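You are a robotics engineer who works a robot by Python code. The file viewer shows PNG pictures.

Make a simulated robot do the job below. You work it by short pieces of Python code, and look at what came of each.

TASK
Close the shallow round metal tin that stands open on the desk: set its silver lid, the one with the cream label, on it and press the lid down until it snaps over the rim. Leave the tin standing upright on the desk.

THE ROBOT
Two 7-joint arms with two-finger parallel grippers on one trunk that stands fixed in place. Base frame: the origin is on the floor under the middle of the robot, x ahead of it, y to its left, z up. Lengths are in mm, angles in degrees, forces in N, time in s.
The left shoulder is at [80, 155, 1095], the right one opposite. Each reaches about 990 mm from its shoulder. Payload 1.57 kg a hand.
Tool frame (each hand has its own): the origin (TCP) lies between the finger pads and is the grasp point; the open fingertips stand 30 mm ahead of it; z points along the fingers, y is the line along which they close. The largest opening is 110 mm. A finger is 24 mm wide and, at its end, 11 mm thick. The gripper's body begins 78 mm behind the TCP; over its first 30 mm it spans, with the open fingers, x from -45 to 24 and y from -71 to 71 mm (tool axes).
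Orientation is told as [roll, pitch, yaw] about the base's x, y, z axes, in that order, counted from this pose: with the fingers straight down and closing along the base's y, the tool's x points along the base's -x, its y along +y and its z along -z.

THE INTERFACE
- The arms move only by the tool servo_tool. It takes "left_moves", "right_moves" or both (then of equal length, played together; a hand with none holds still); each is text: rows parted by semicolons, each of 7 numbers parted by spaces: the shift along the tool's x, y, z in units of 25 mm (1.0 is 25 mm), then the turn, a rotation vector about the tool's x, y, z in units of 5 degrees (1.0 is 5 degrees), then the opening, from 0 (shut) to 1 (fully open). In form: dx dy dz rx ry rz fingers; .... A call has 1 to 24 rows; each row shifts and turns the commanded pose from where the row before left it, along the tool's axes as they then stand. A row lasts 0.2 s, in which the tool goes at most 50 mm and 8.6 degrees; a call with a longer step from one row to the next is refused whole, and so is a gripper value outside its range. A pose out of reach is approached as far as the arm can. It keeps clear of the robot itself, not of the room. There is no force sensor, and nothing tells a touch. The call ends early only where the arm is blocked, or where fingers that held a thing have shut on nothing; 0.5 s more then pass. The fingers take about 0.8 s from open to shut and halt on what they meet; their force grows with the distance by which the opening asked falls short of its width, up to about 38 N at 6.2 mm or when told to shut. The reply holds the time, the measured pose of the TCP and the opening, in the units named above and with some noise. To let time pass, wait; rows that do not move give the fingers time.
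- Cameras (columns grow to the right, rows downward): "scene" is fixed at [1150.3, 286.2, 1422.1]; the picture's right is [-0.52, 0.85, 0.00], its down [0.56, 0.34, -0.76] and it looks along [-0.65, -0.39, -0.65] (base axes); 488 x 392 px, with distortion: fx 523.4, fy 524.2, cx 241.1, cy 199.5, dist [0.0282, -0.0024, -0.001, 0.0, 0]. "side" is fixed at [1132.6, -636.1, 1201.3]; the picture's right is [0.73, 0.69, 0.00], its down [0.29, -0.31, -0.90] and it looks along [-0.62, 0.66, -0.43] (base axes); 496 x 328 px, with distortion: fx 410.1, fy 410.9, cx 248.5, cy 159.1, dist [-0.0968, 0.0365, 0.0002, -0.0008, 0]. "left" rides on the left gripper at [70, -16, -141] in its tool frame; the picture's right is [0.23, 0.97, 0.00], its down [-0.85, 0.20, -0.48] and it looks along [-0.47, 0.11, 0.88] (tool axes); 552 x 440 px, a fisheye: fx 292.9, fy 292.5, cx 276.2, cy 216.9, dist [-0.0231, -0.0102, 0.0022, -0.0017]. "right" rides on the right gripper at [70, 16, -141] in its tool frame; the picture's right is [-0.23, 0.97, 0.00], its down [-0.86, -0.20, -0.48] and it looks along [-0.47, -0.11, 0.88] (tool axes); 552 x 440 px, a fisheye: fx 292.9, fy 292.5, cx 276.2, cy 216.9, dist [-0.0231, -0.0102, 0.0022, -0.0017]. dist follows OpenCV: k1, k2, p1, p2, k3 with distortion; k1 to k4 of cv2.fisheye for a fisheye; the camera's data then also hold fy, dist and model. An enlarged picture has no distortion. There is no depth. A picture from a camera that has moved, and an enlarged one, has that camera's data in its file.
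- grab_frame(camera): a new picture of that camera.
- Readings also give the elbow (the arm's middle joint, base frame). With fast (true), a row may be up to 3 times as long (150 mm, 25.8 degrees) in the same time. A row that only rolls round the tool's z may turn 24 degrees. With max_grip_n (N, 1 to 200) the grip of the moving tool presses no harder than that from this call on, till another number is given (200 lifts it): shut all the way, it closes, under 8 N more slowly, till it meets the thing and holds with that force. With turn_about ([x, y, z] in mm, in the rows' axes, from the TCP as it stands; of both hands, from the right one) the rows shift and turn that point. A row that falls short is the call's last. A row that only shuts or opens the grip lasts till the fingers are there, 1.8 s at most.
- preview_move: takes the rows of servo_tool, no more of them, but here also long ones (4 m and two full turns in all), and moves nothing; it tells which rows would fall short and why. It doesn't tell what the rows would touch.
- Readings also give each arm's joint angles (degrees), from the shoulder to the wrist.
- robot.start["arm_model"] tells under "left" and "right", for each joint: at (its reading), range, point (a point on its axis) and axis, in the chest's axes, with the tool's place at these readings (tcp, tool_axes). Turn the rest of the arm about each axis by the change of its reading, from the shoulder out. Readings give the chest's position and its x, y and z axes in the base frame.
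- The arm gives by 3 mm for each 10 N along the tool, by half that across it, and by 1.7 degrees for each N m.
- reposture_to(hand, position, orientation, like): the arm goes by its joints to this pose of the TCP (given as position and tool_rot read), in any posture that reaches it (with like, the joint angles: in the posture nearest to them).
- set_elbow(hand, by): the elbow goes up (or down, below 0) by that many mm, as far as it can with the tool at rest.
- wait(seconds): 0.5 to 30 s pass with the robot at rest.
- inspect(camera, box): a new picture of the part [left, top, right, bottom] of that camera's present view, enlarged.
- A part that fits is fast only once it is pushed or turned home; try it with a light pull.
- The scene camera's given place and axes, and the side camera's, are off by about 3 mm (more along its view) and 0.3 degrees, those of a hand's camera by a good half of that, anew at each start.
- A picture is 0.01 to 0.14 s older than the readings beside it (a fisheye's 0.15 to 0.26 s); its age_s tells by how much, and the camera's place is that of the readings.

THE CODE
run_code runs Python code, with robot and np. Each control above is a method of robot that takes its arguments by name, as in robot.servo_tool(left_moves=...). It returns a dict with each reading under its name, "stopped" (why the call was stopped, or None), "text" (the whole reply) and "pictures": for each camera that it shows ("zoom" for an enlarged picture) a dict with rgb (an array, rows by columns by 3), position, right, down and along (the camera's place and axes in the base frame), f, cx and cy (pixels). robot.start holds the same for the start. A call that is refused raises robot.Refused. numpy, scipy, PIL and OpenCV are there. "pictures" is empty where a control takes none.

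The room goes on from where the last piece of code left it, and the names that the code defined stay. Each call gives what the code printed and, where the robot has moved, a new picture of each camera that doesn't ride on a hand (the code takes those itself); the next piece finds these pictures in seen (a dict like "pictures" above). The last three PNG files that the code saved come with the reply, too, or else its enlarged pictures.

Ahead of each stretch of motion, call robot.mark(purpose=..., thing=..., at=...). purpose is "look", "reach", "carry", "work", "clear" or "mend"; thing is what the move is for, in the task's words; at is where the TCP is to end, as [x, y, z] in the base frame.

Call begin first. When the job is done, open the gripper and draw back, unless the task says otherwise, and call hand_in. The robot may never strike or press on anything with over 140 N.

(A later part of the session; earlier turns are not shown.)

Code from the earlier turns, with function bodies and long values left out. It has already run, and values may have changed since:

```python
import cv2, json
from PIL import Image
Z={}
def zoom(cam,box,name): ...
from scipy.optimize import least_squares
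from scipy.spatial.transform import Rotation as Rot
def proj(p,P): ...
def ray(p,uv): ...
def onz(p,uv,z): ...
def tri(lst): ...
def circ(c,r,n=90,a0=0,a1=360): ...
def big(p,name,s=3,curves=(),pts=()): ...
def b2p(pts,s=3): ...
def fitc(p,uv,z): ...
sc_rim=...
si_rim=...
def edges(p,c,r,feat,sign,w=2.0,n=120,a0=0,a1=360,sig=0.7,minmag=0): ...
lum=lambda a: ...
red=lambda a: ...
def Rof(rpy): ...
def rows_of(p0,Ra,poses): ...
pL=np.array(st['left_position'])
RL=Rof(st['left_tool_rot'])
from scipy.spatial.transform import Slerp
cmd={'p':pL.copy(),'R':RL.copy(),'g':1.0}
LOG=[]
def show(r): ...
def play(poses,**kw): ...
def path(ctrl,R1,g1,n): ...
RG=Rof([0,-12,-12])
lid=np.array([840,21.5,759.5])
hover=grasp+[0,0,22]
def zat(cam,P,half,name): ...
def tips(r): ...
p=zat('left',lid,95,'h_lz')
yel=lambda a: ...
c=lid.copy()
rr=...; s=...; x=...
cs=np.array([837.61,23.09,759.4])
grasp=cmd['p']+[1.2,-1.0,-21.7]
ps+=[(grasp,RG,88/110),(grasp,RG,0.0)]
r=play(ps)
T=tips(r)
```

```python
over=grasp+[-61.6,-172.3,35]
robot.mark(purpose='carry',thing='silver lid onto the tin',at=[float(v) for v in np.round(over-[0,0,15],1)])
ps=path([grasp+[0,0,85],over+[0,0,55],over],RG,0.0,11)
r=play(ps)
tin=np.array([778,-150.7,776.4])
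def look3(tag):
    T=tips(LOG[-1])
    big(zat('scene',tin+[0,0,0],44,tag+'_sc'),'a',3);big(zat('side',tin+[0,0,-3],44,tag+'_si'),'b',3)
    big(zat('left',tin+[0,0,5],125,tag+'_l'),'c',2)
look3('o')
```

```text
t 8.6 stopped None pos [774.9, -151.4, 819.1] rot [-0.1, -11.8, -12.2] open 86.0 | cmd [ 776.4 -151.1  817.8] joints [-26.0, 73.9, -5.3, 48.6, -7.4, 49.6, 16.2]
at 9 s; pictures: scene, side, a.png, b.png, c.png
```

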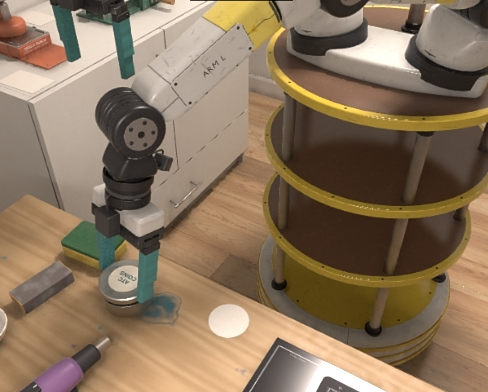

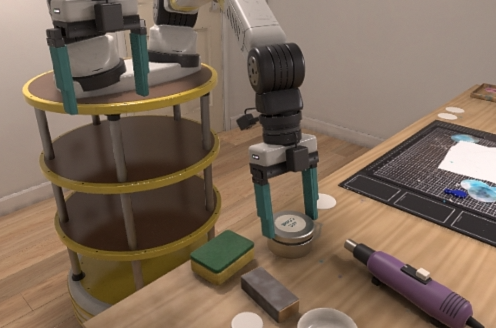

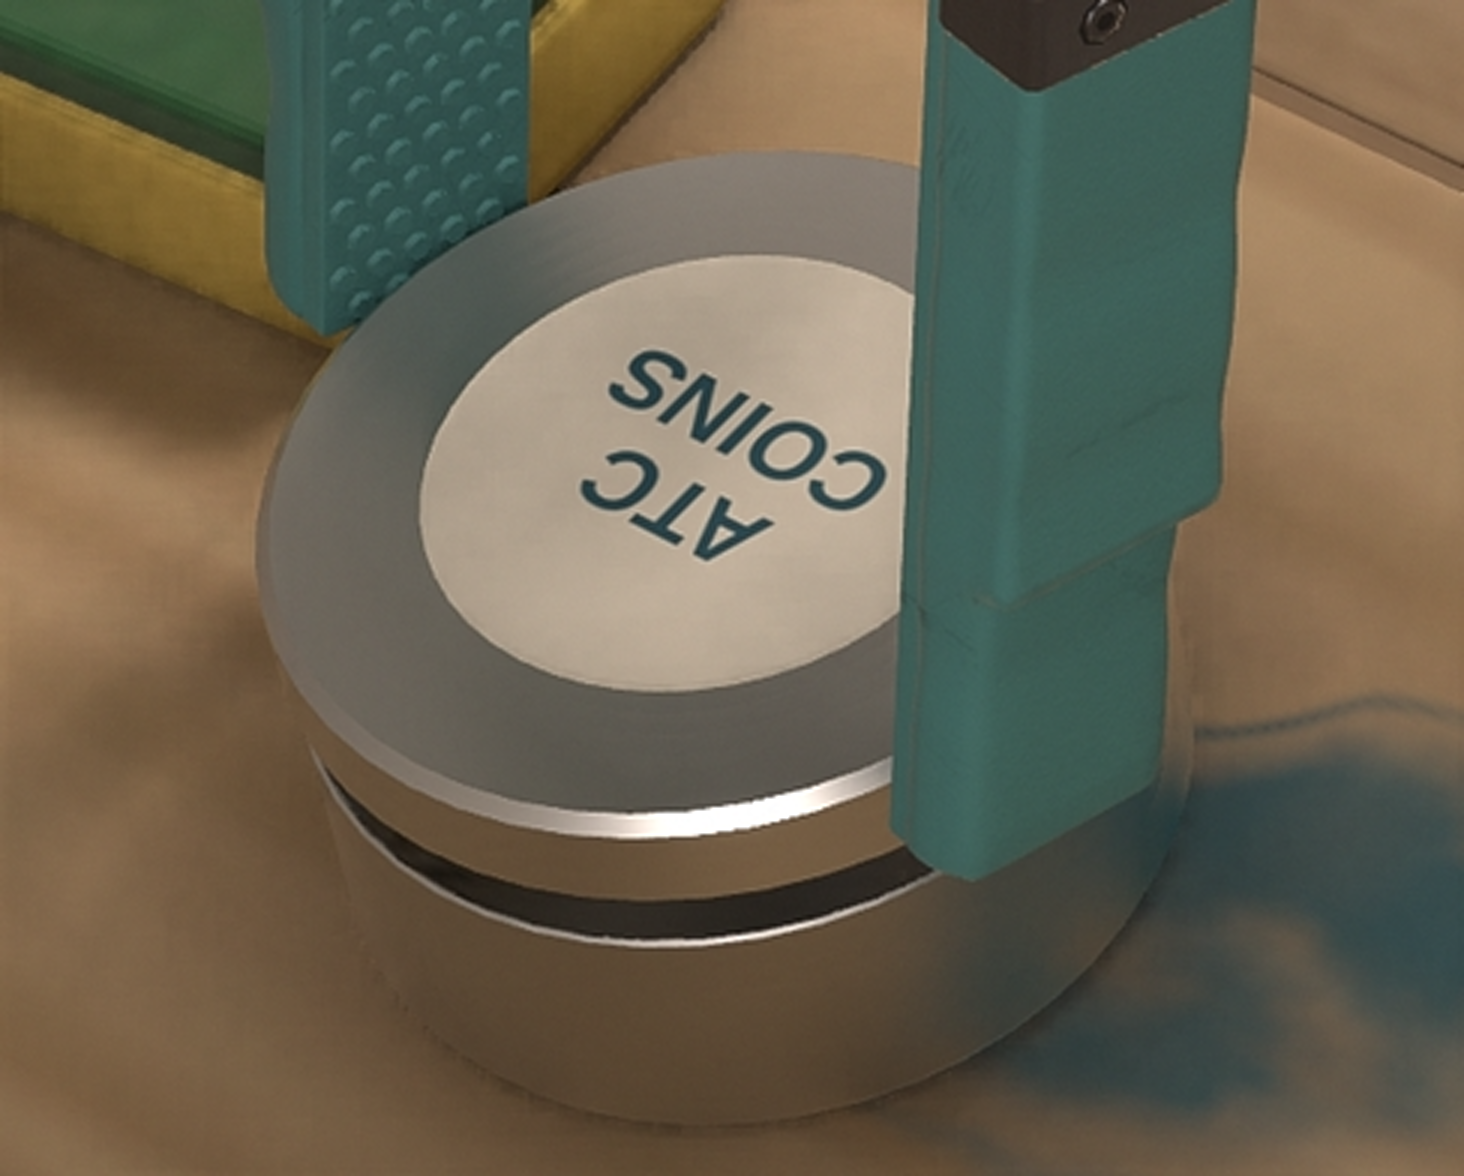

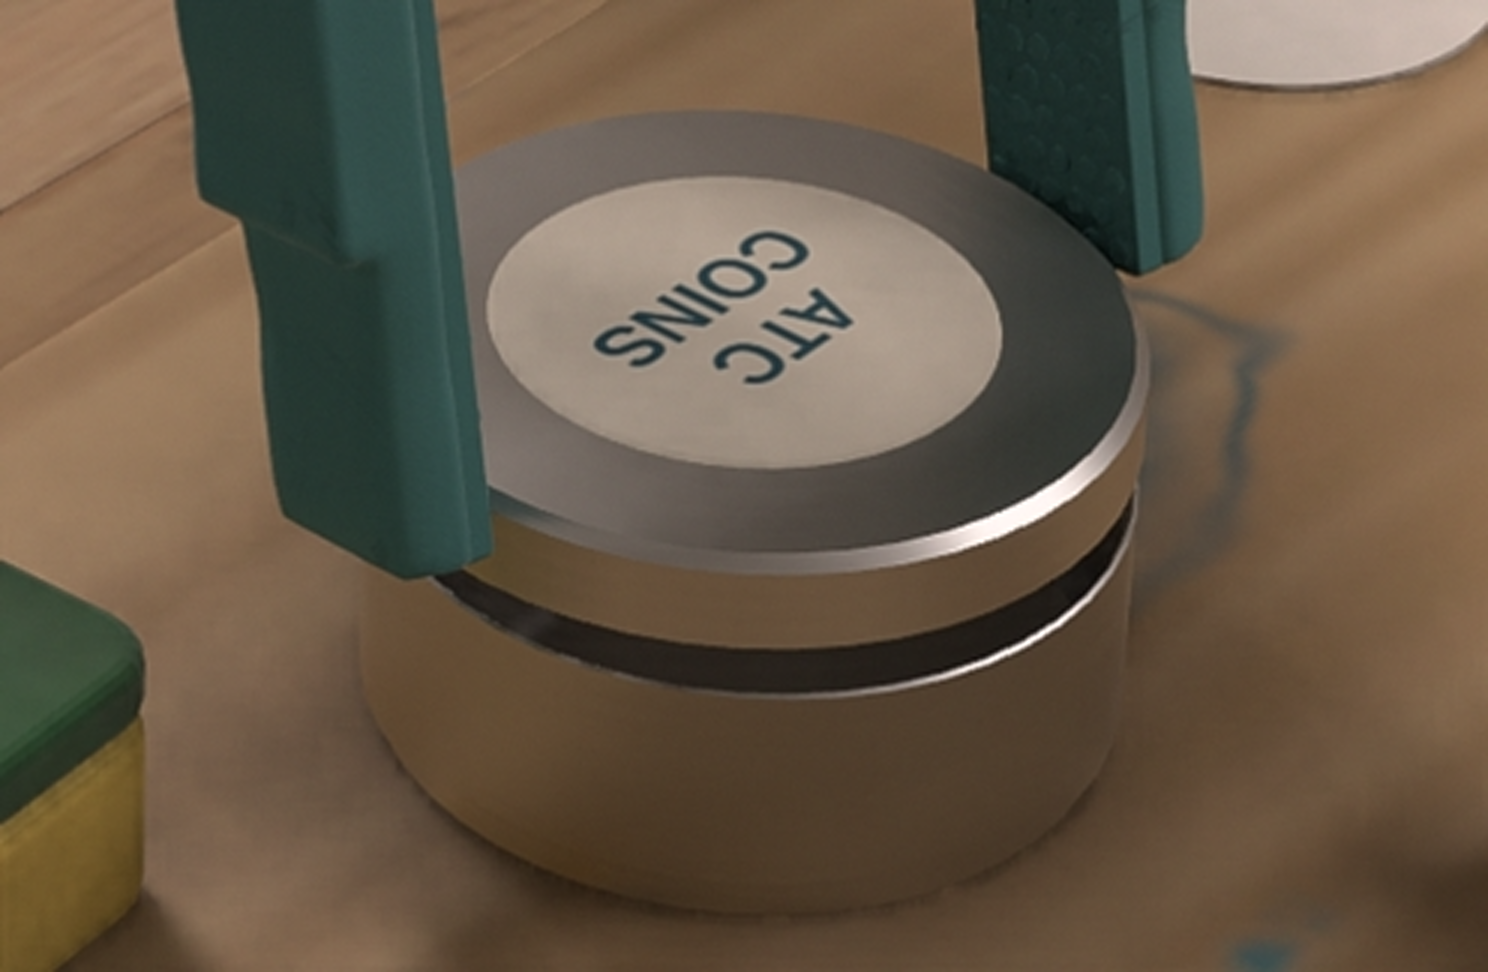

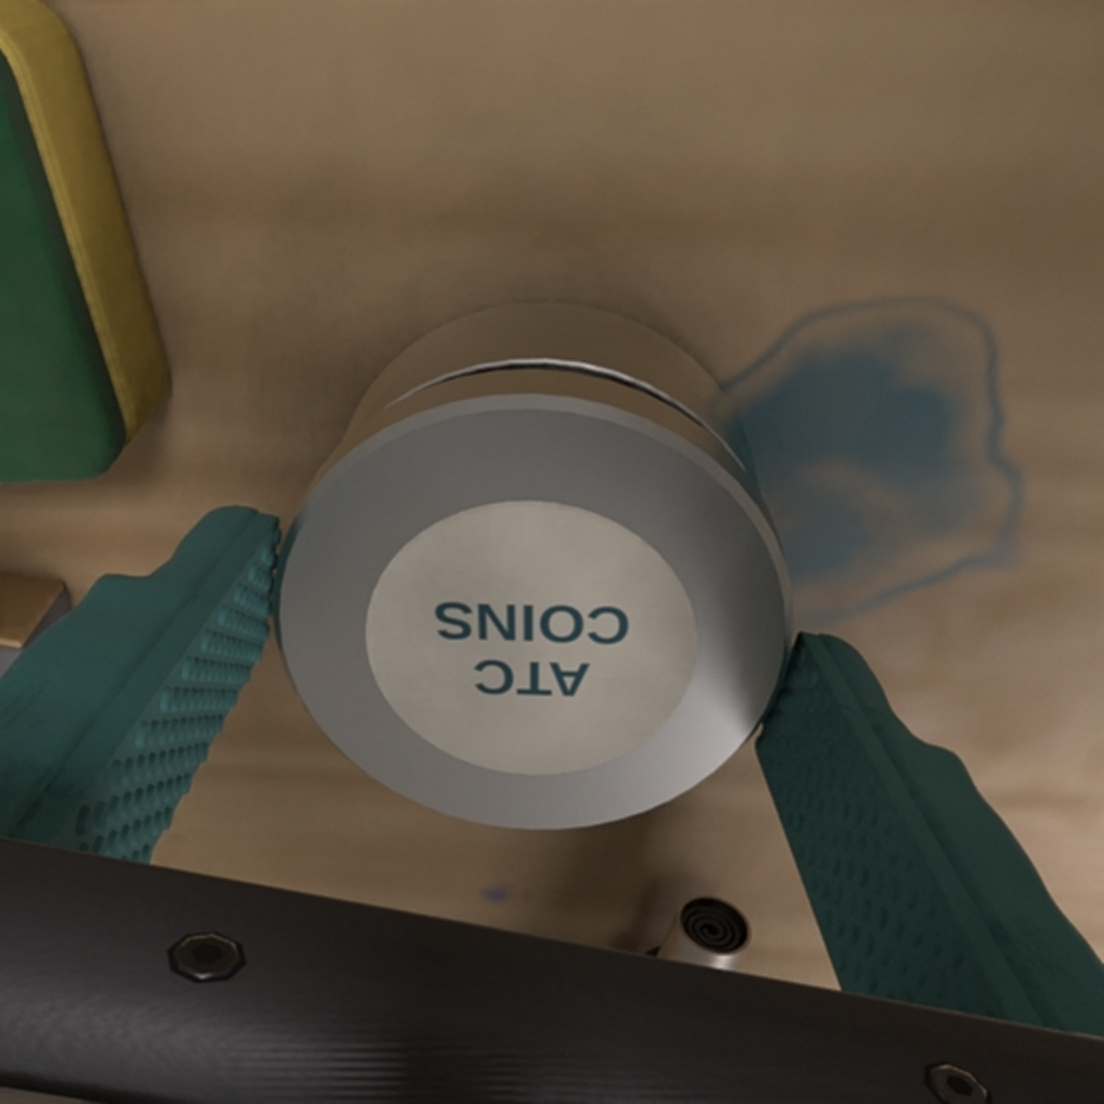

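```python
# tin centre per camera at common z; shift cameras so both agree there
ZT=776.4
tsc=np.r_[fitc(Z['sc_tin'],sc_rim,ZT)[0][:2],ZT];tsi=np.r_[fitc(Z['si_tin'],si_rim,ZT)[0][:2],ZT]
tin=(tsc+tsi)/2;print(tsc,tsi,tin)
def fix(p,t): q=dict(p);q['position']=p['position']+tin-t;return q
def lidfit(tag,c0):
    cams=[fix(Z[tag+'_sc'],tsc),fix(Z[tag+'_si'],tsi)];x=np.r_[c0,0,0,27.0]
    for it in range(3):
        E=[edges(p,x[:3],x[5],red,-1,w=(4,2,1.2)[it],minmag=15) for p in cams]
        def res(x):
            n=np.array([x[3],x[4],1.]);o=[]
            for p,e in zip(cams,E):
                d=ray(p,e);t=((x[:3]-p['position'])@n)/(d@n);P=p['position']+d*t[:,None]
                o.append(np.linalg.norm(P-x[:3],axis=1)-x[5])
            return np.concatenate(o)
        s=least_squares(res,x,loss='cauchy',f_scale=0.1);x=s.x
    print(tag,'label - rim',np.round(x[:3]-tin,2),'tilt',np.round(np.degrees(x[3:5]),2),'r',round(x[5],2),'res',round(np.median(abs(s.fun)),3),[len(e) for e in E])
    return x,cams
x,cams=lidfit('o',tin+[0,0,19.5])
for p,n in zip(cams,'ab'): big(p,n,3,[circ(x[:3],x[5]),circ(tin,41.15),circ(x[:3]-[0,0,11],42.7)])
```

```text
[ 779.15 -150.85  776.4 ] [ 776.38 -149.93  776.4 ] [ 777.765 -150.39   776.4  ]
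o label - rim [-1.21 -0.53 18.05] tilt [-0.04 -0.01] r 27.05 res 0.024 [90, 120]
at 9 s; pictures: a.png, b.png
```

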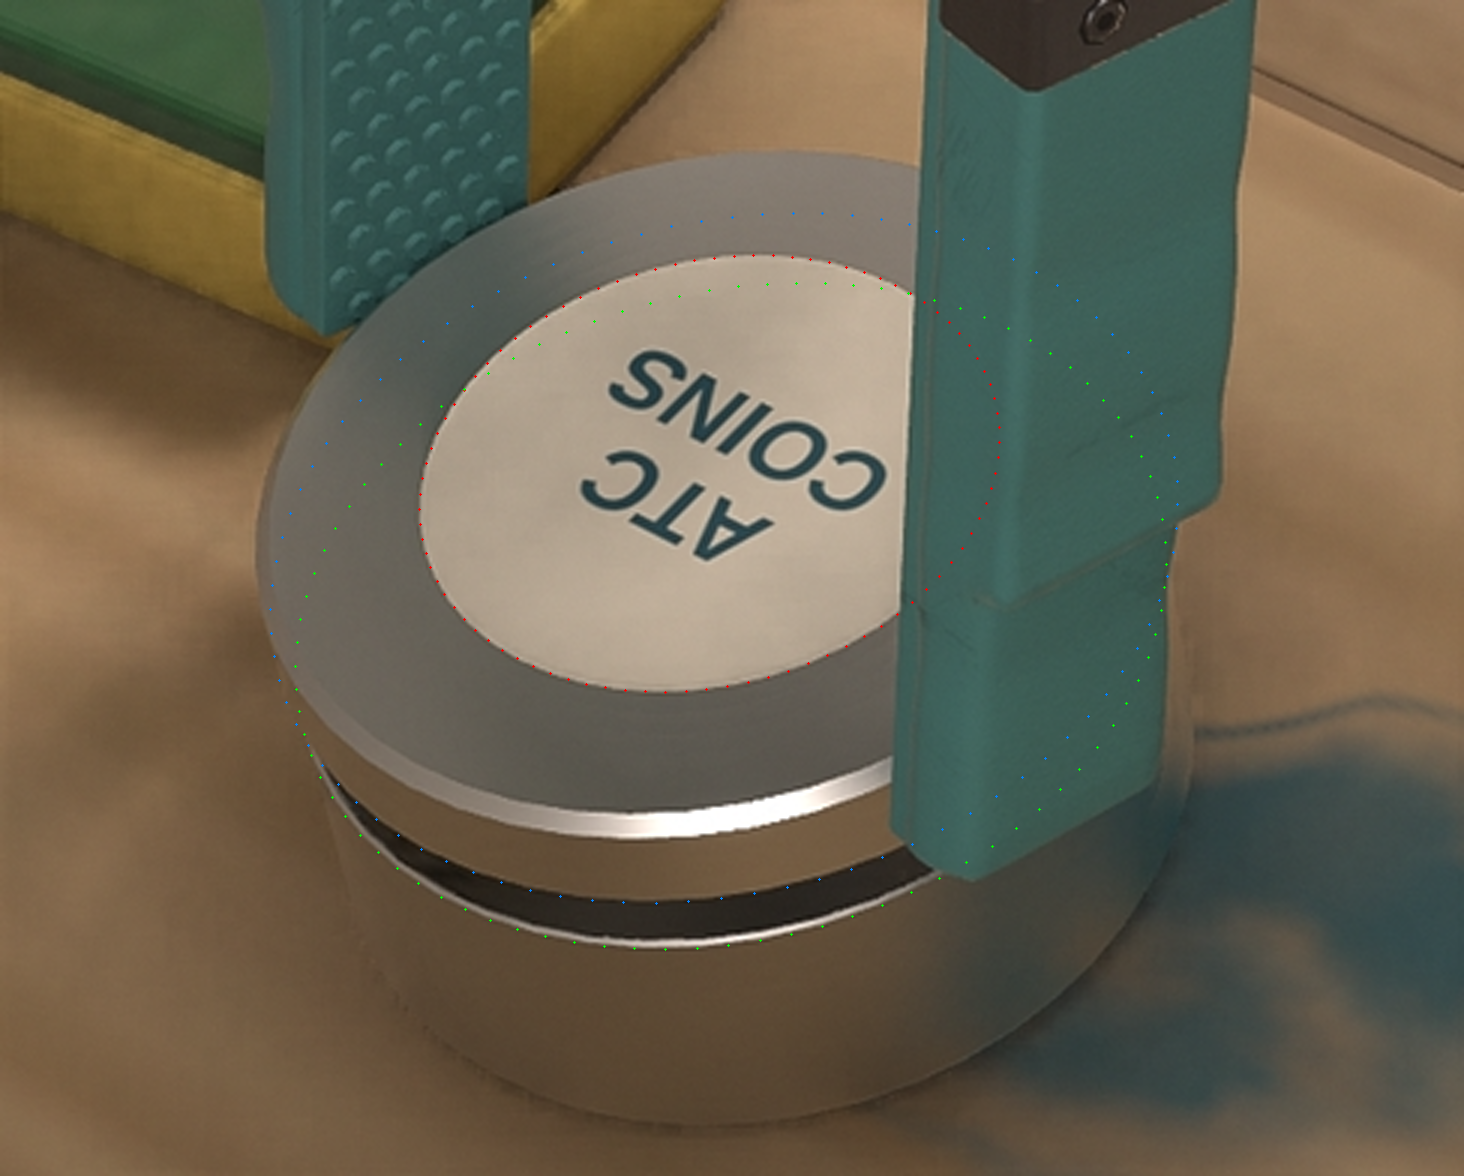

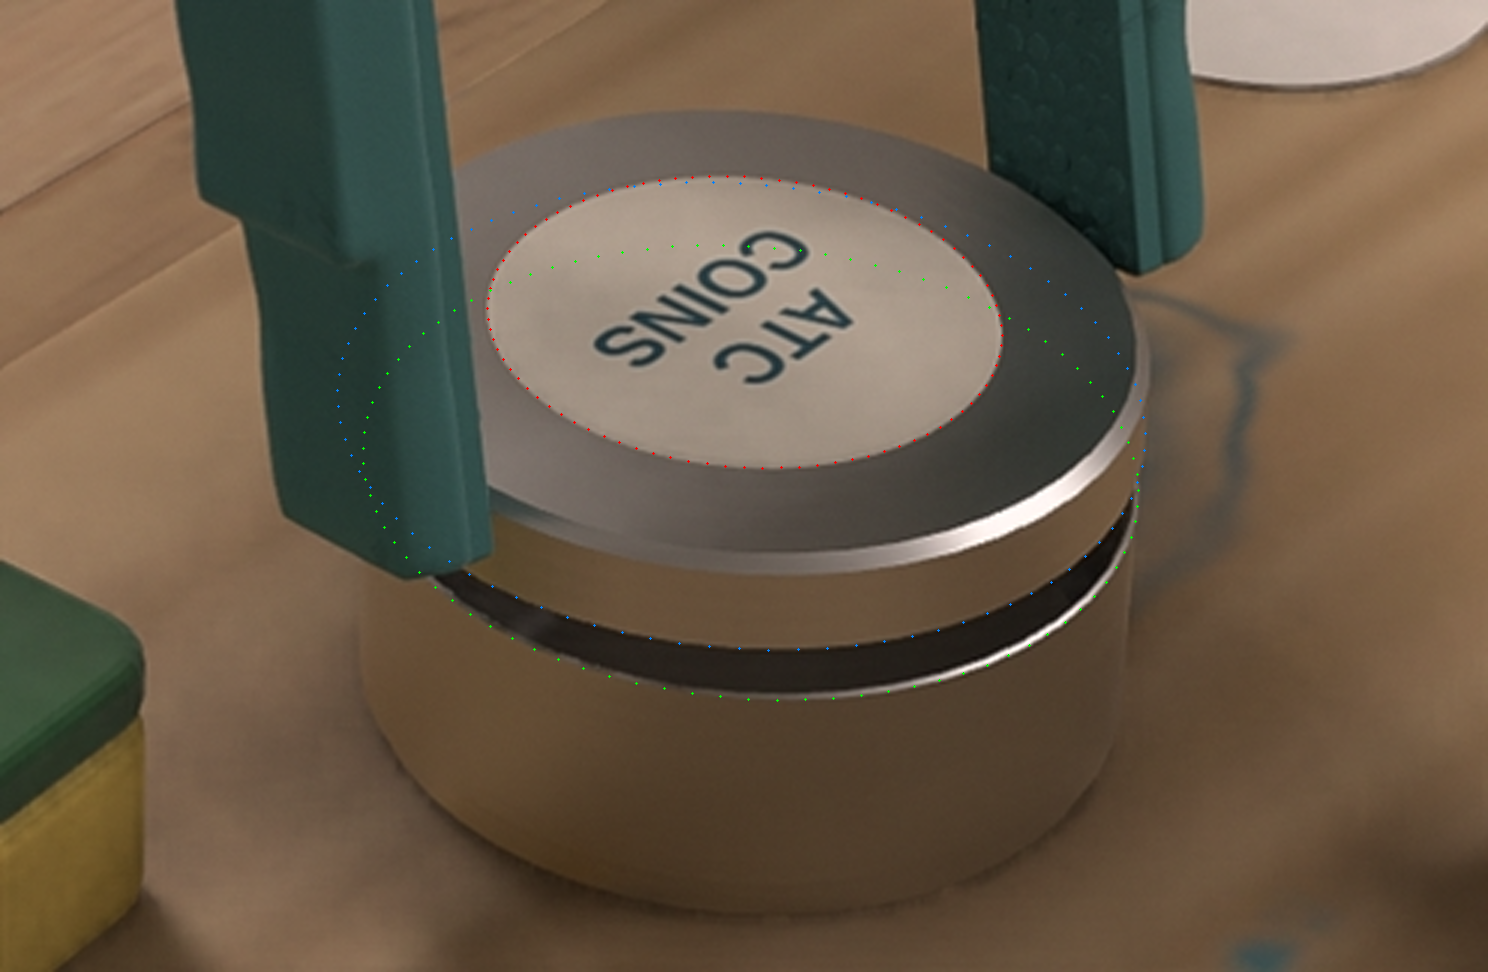

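```python
c0=cmd['p']+[1.2,0.5,0]
robot.mark(purpose='carry',thing='silver lid onto the tin',at=[float(v) for v in np.round(c0-[0,0,12],1)])
r=play([(c0-[0,0,d],RG,0.0) for d in (2.5,5.5,8,10,12)])
look3('s');x,cams=lidfit('s',tin+[0,0,7])
```

```text
t 9.8 stopped None pos [776.4, -151.6, 810.8] rot [0.0, -11.9, -12.1] open 86.0 | cmd [ 777.6 -150.6  805.8] joints [-25.9, 75.1, -5.4, 47.5, -7.4, 49.7, 16.3]
s label - rim [ 0.27 -0.19 10.83] tilt [-0.07 -0.15] r 27.05 res 0.025 [90, 120]
at 10 s; pictures: scene, side, a.png, b.png, c.png
```

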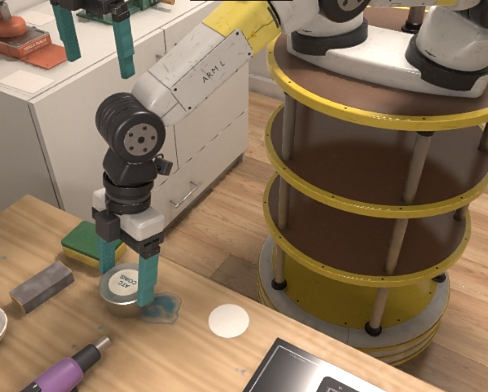

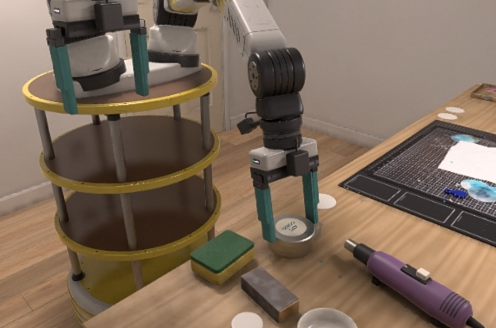

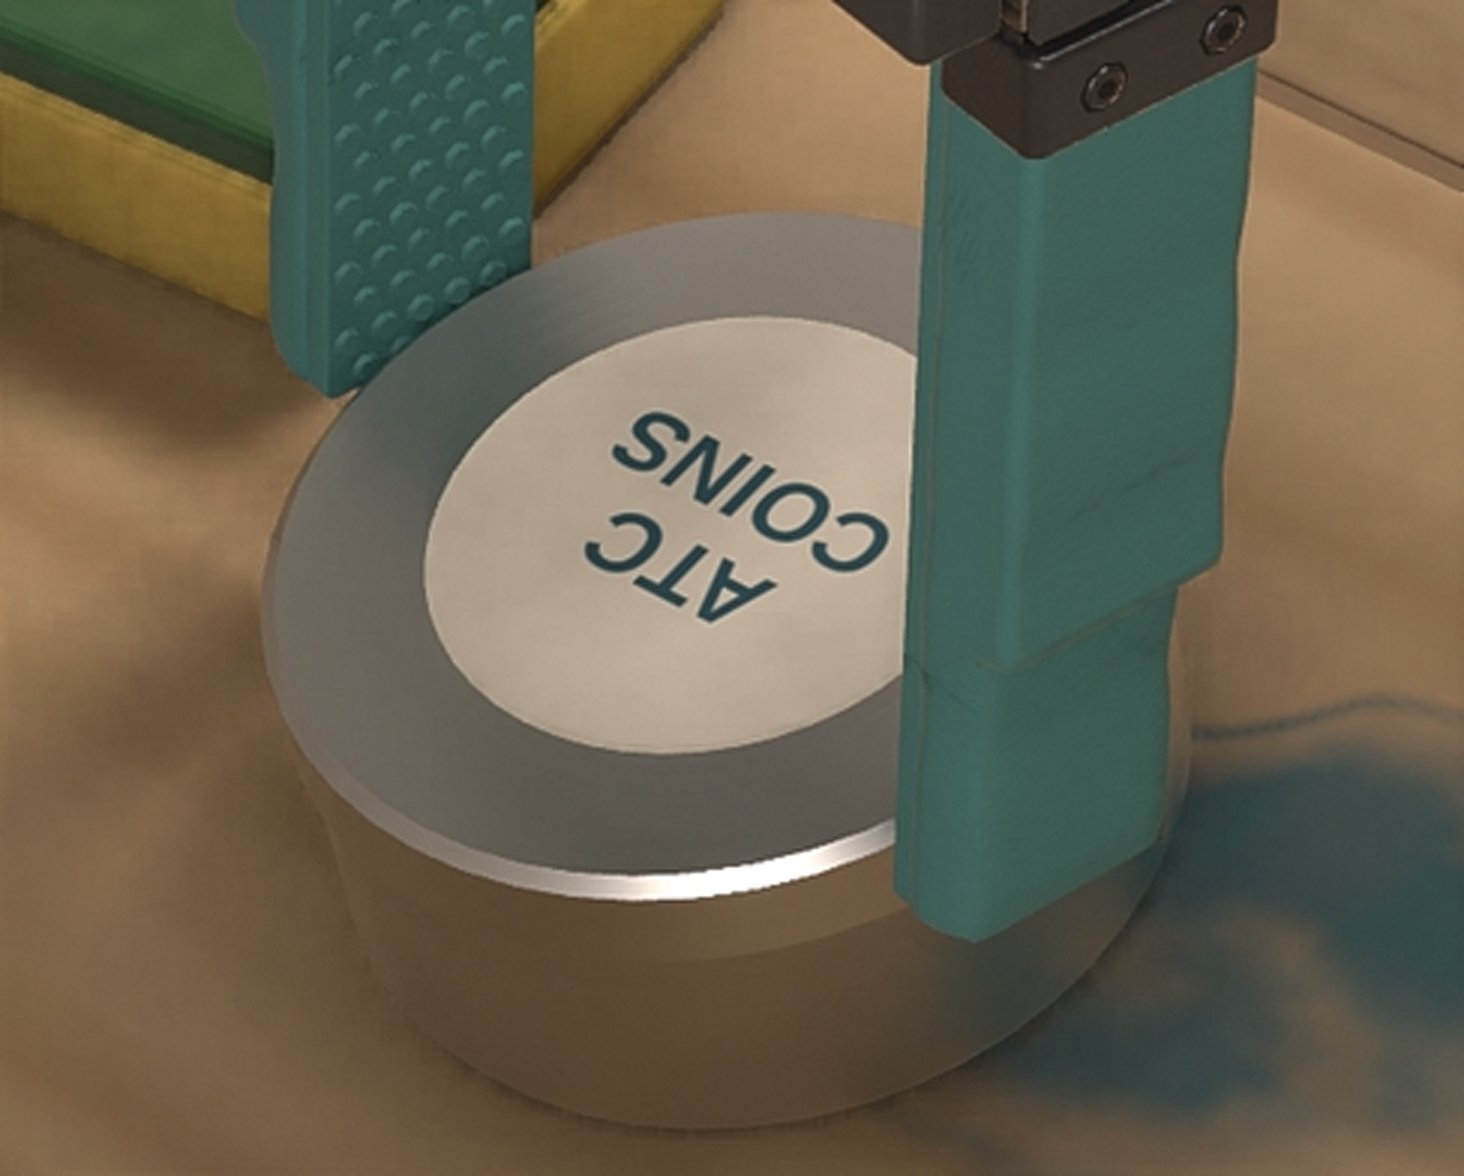

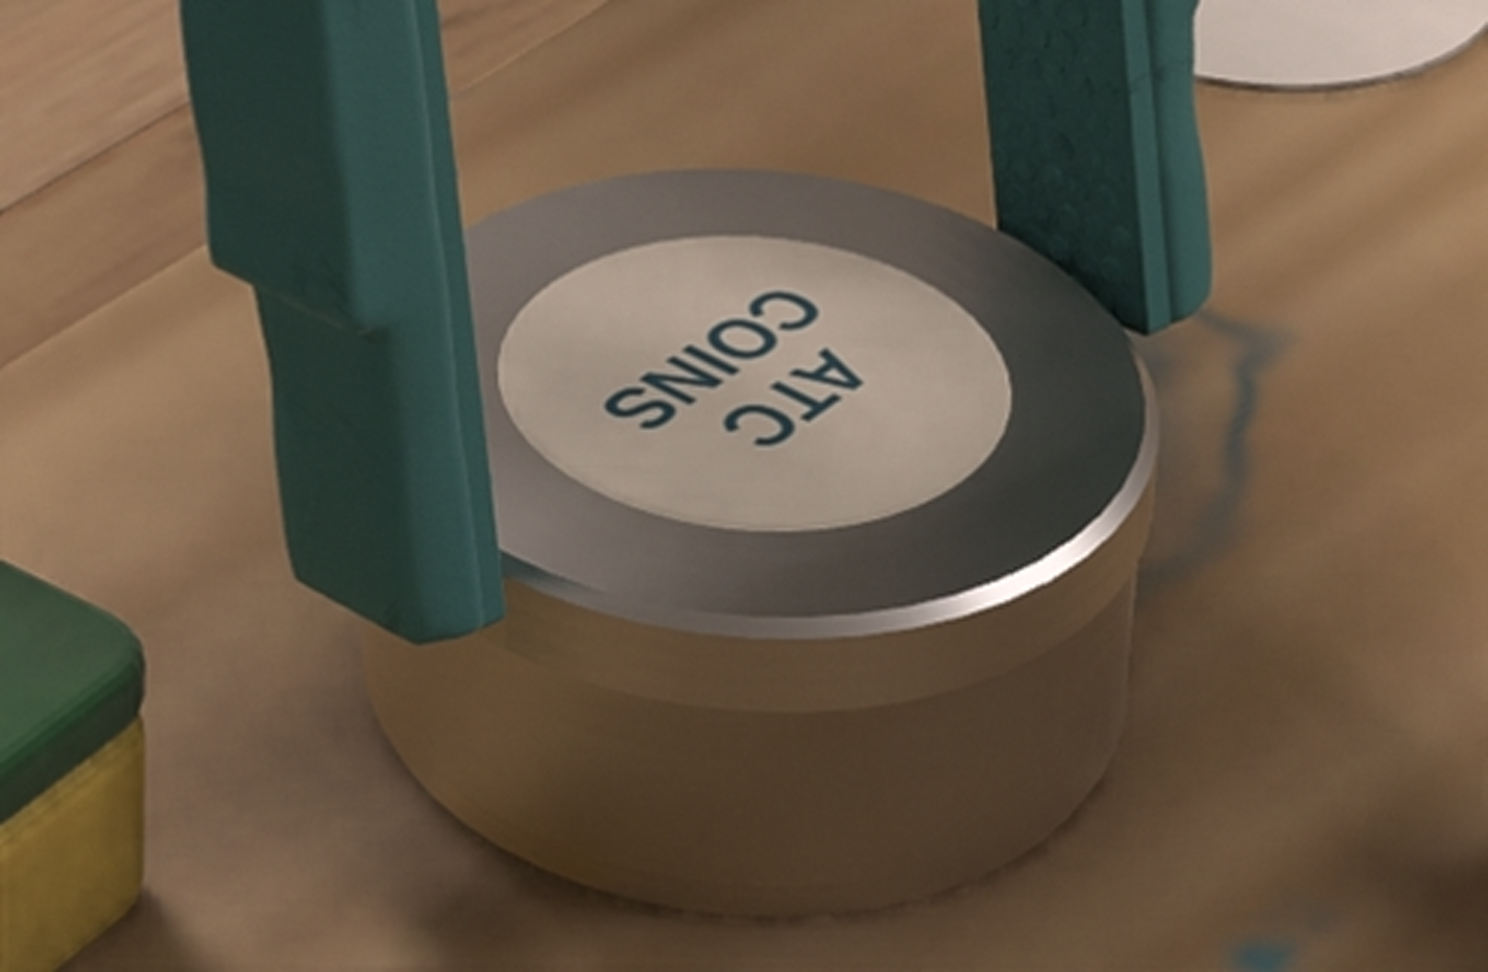

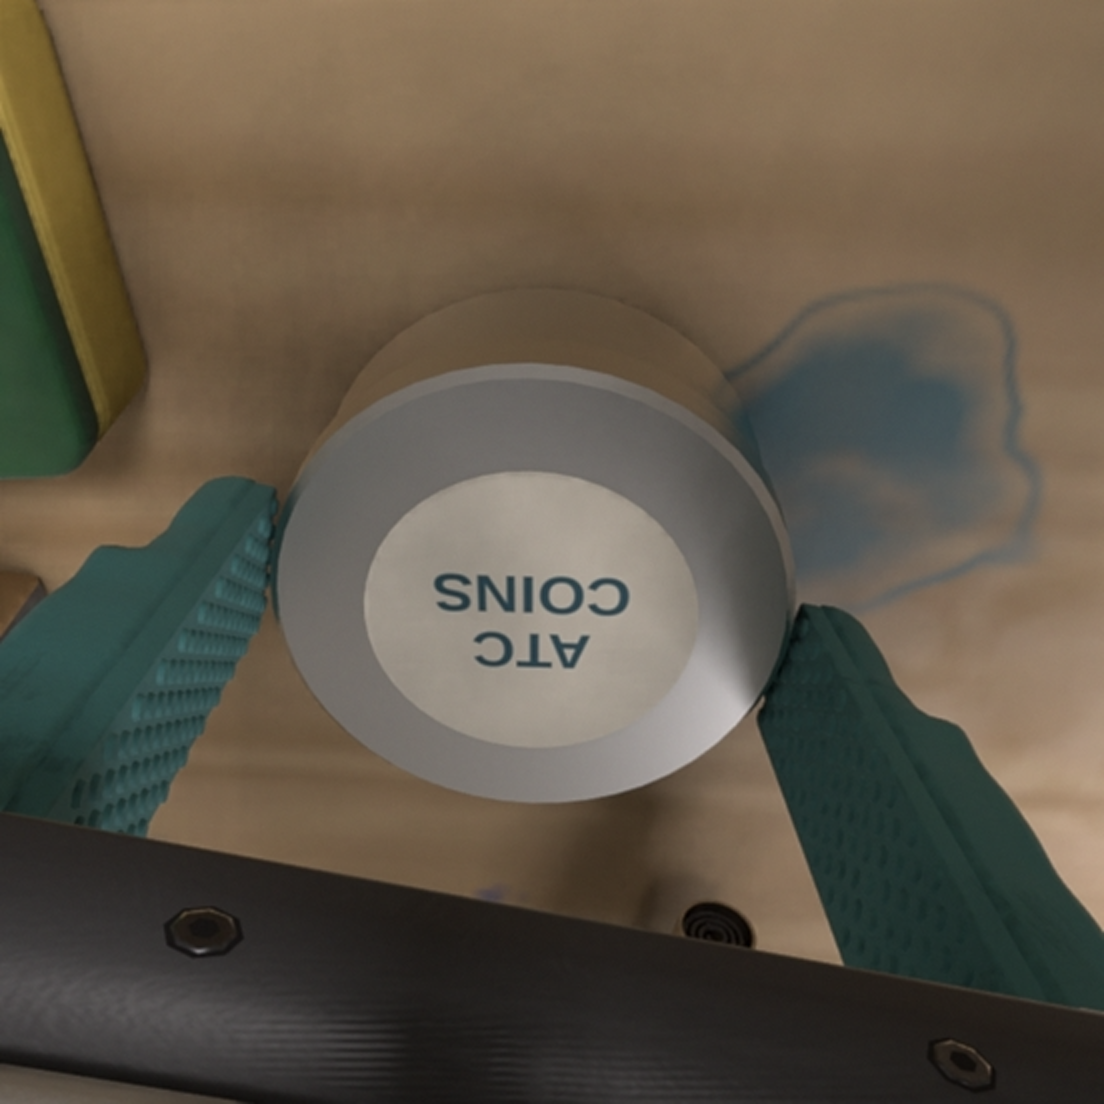

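```python
c1=cmd['p'].copy()
robot.mark(purpose='work',thing='press the lid down over the rim of the tin',at=[float(v) for v in np.round(c1-[0,0,9],1)])
r=play([(c1-[0,0,d],RG,0.0) for d in (2,4,6,7.5,9)])
look3('p');
for h in (10,6,2):
    try: x,cams=lidfit('p',tin+[0,0,h])
    except Exception as e: print(e)
```

```text
t 11.1 stopped None pos [776.3, -150.3, 808.0] rot [0.2, -12.4, -12.1] open 86.0 | cmd [ 777.6 -150.6  796.8] joints [-26.1, 75.5, -5.7, 47.3, -7.6, 49.0, 16.6]
p label - rim [ 0.9  -0.32  8.5 ] tilt [-2.9  -0.73] r 27.05 res 0.024 [76, 90]
p label - rim [ 0.9  -0.32  8.5 ] tilt [-2.9  -0.73] r 27.04 res 0.023 [76, 90]
p label - rim [ 1.06 -1.11  7.55] tilt [-3.83  4.39] r 26.73 res 0.061 [11, 14]
at 11 s; pictures: scene, side, a.png, b.png, c.png
```

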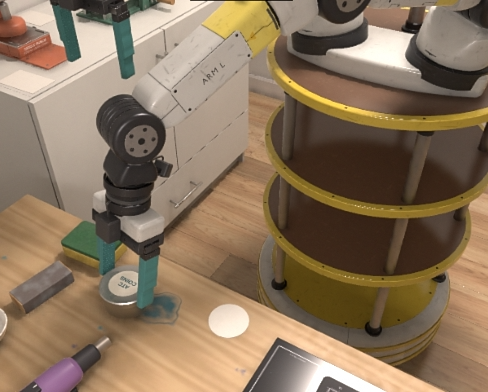

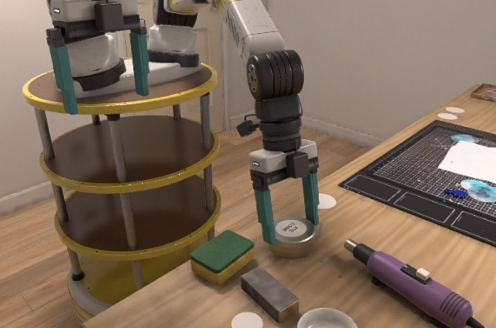

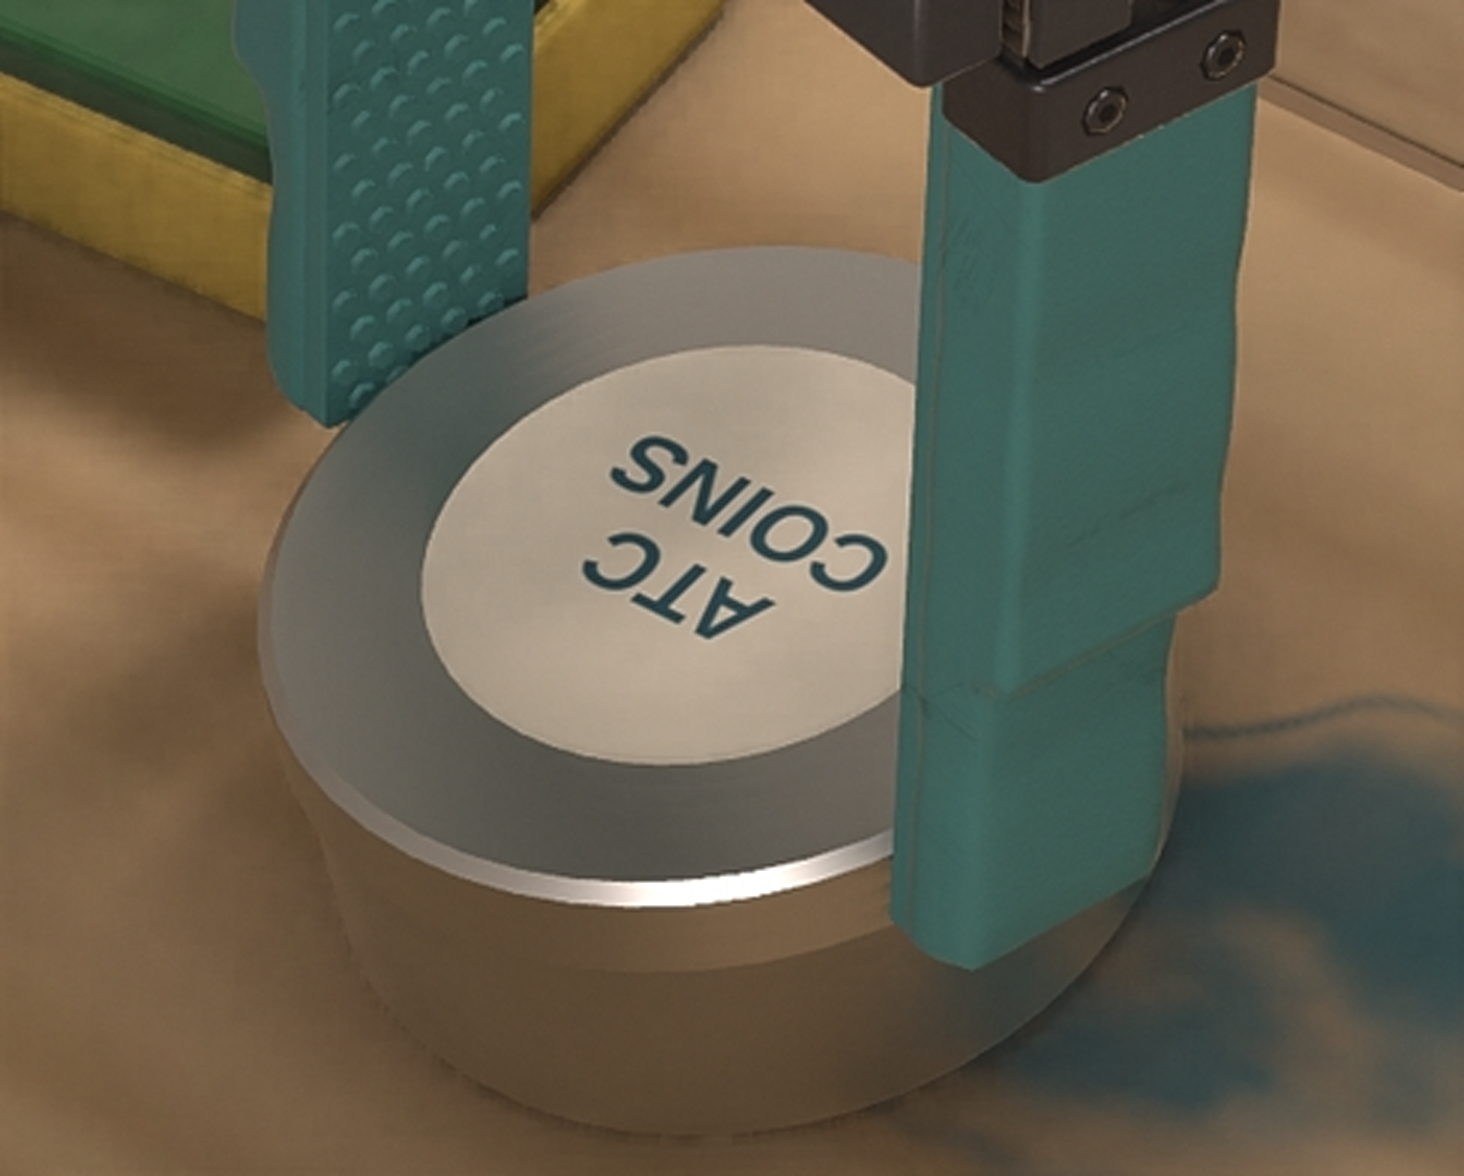

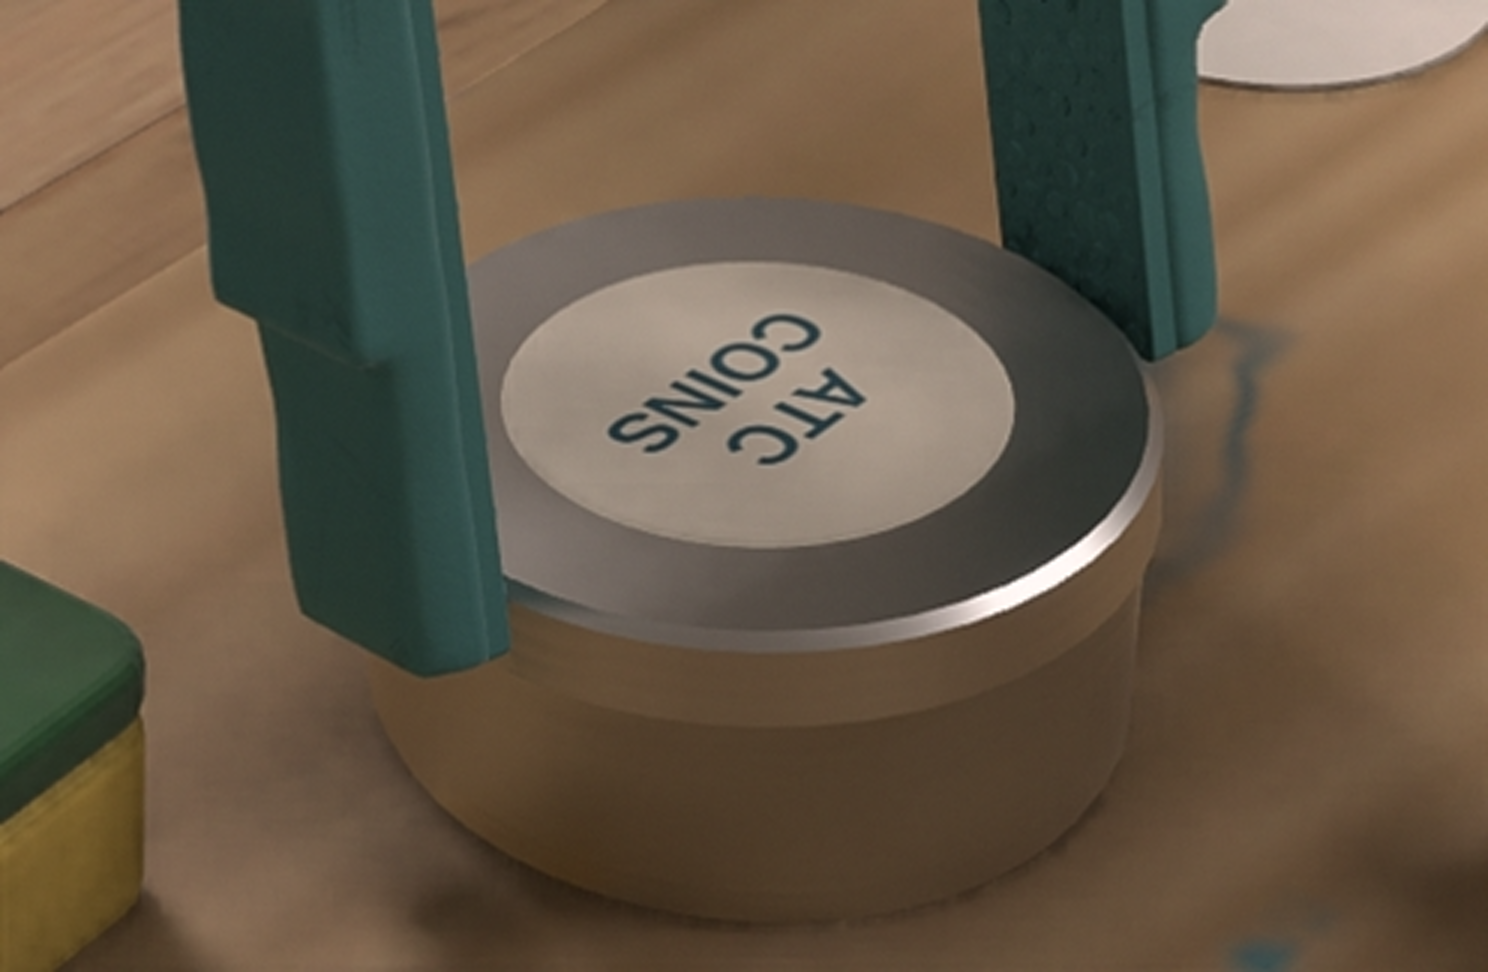

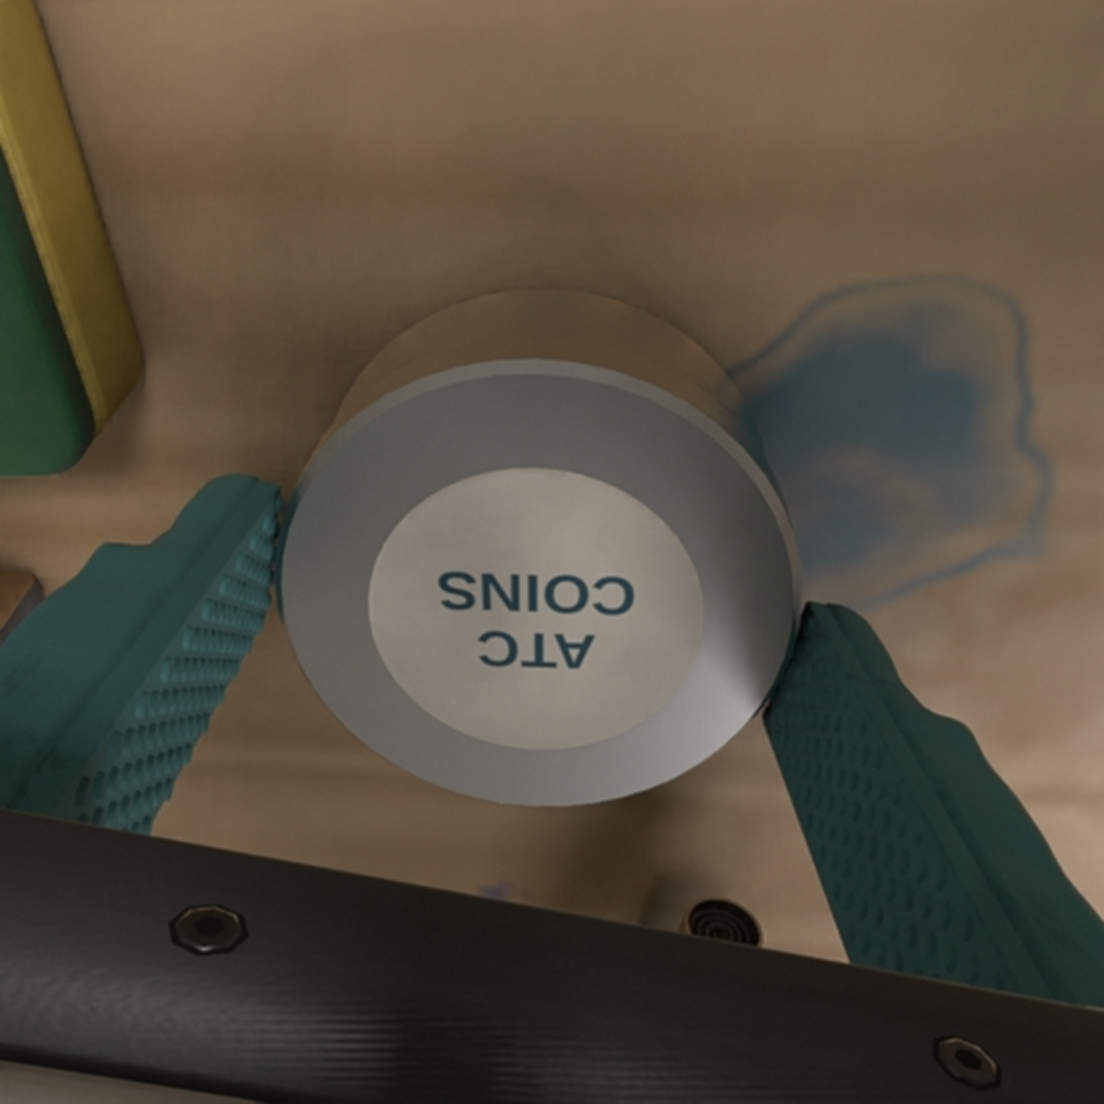

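```python
def track(a,b,uv,h=14):
    A=cv2.resize(cv2.cvtColor(Z[a]['rgb'],cv2.COLOR_RGB2GRAY),None,fx=4,fy=4,interpolation=cv2.INTER_CUBIC)
    B=cv2.resize(cv2.cvtColor(Z[b]['rgb'],cv2.COLOR_RGB2GRAY),None,fx=4,fy=4,interpolation=cv2.INTER_CUBIC)
    x,y=[int(v*4) for v in uv];H=h*4;S=70
    t=A[y-H:y+H,x-H:x+H];y0=max(0,y-H-S);x0=max(0,x-H-S)
    m=cv2.matchTemplate(B[y0:y+H+S,x0:x+H+S],t,cv2.TM_CCOEFF_NORMED);_,mx,_,l=cv2.minMaxLoc(m)
    return np.array(uv)+np.array([l[0]+x0-(x-H),l[1]+y0-(y-H)])/4,mx
for tag,pts in (('o',[(325,337),(491,553),(892,830),(1140,275)]),('s',[(331,398),(503,618),(895,892),(1150,334)]),('p',[(328,427),(511,650),(891,918),(1155,360)])):
    q=b2p(pts)
    print(tag,[np.round(tri([(fix(Z[tag+'_sc'],tsc),q[i]),(fix(Z[tag+'_si'],tsi),q[i+1])])[0]-tin,2) for i in (0,2)])
x,cams=lidfit('p',tin+[0,0,8.5])
im=np.concatenate([cv2.resize(Z[t+'_si']['rgb'][110:324,230:420],None,fx=4,fy=4,interpolation=cv2.INTER_CUBIC) for t in 'sp'],1)
Image.fromarray(np.clip((im.astype(float)-35)*2.2,0,255).astype(np.uint8)).save('a.png')
im=np.concatenate([cv2.resize(Z[t+'_l']['rgb'][125:290,110:430],None,fx=4,fy=4,interpolation=cv2.INTER_CUBIC) for t in 'sp'],0)
Image.fromarray(np.clip((im.astype(float)-50)*3,0,255).astype(np.uint8)).save('b.png')
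```

```text
o [array([  2.75, -46.32,  13.88]), array([21.38, 39.79, 14.16])]
s [array([  4.2 , -45.96,   6.5 ]), array([22.92, 40.24,  7.1 ])]
p [array([  5.37, -46.05,   3.25]), array([23.9 , 40.1 ,  4.26])]
p label - rim [ 0.9  -0.32  8.5 ] tilt [-2.9  -0.73] r 27.05 res 0.022 [76, 90]
at 11 s; pictures: a.png, b.png
```

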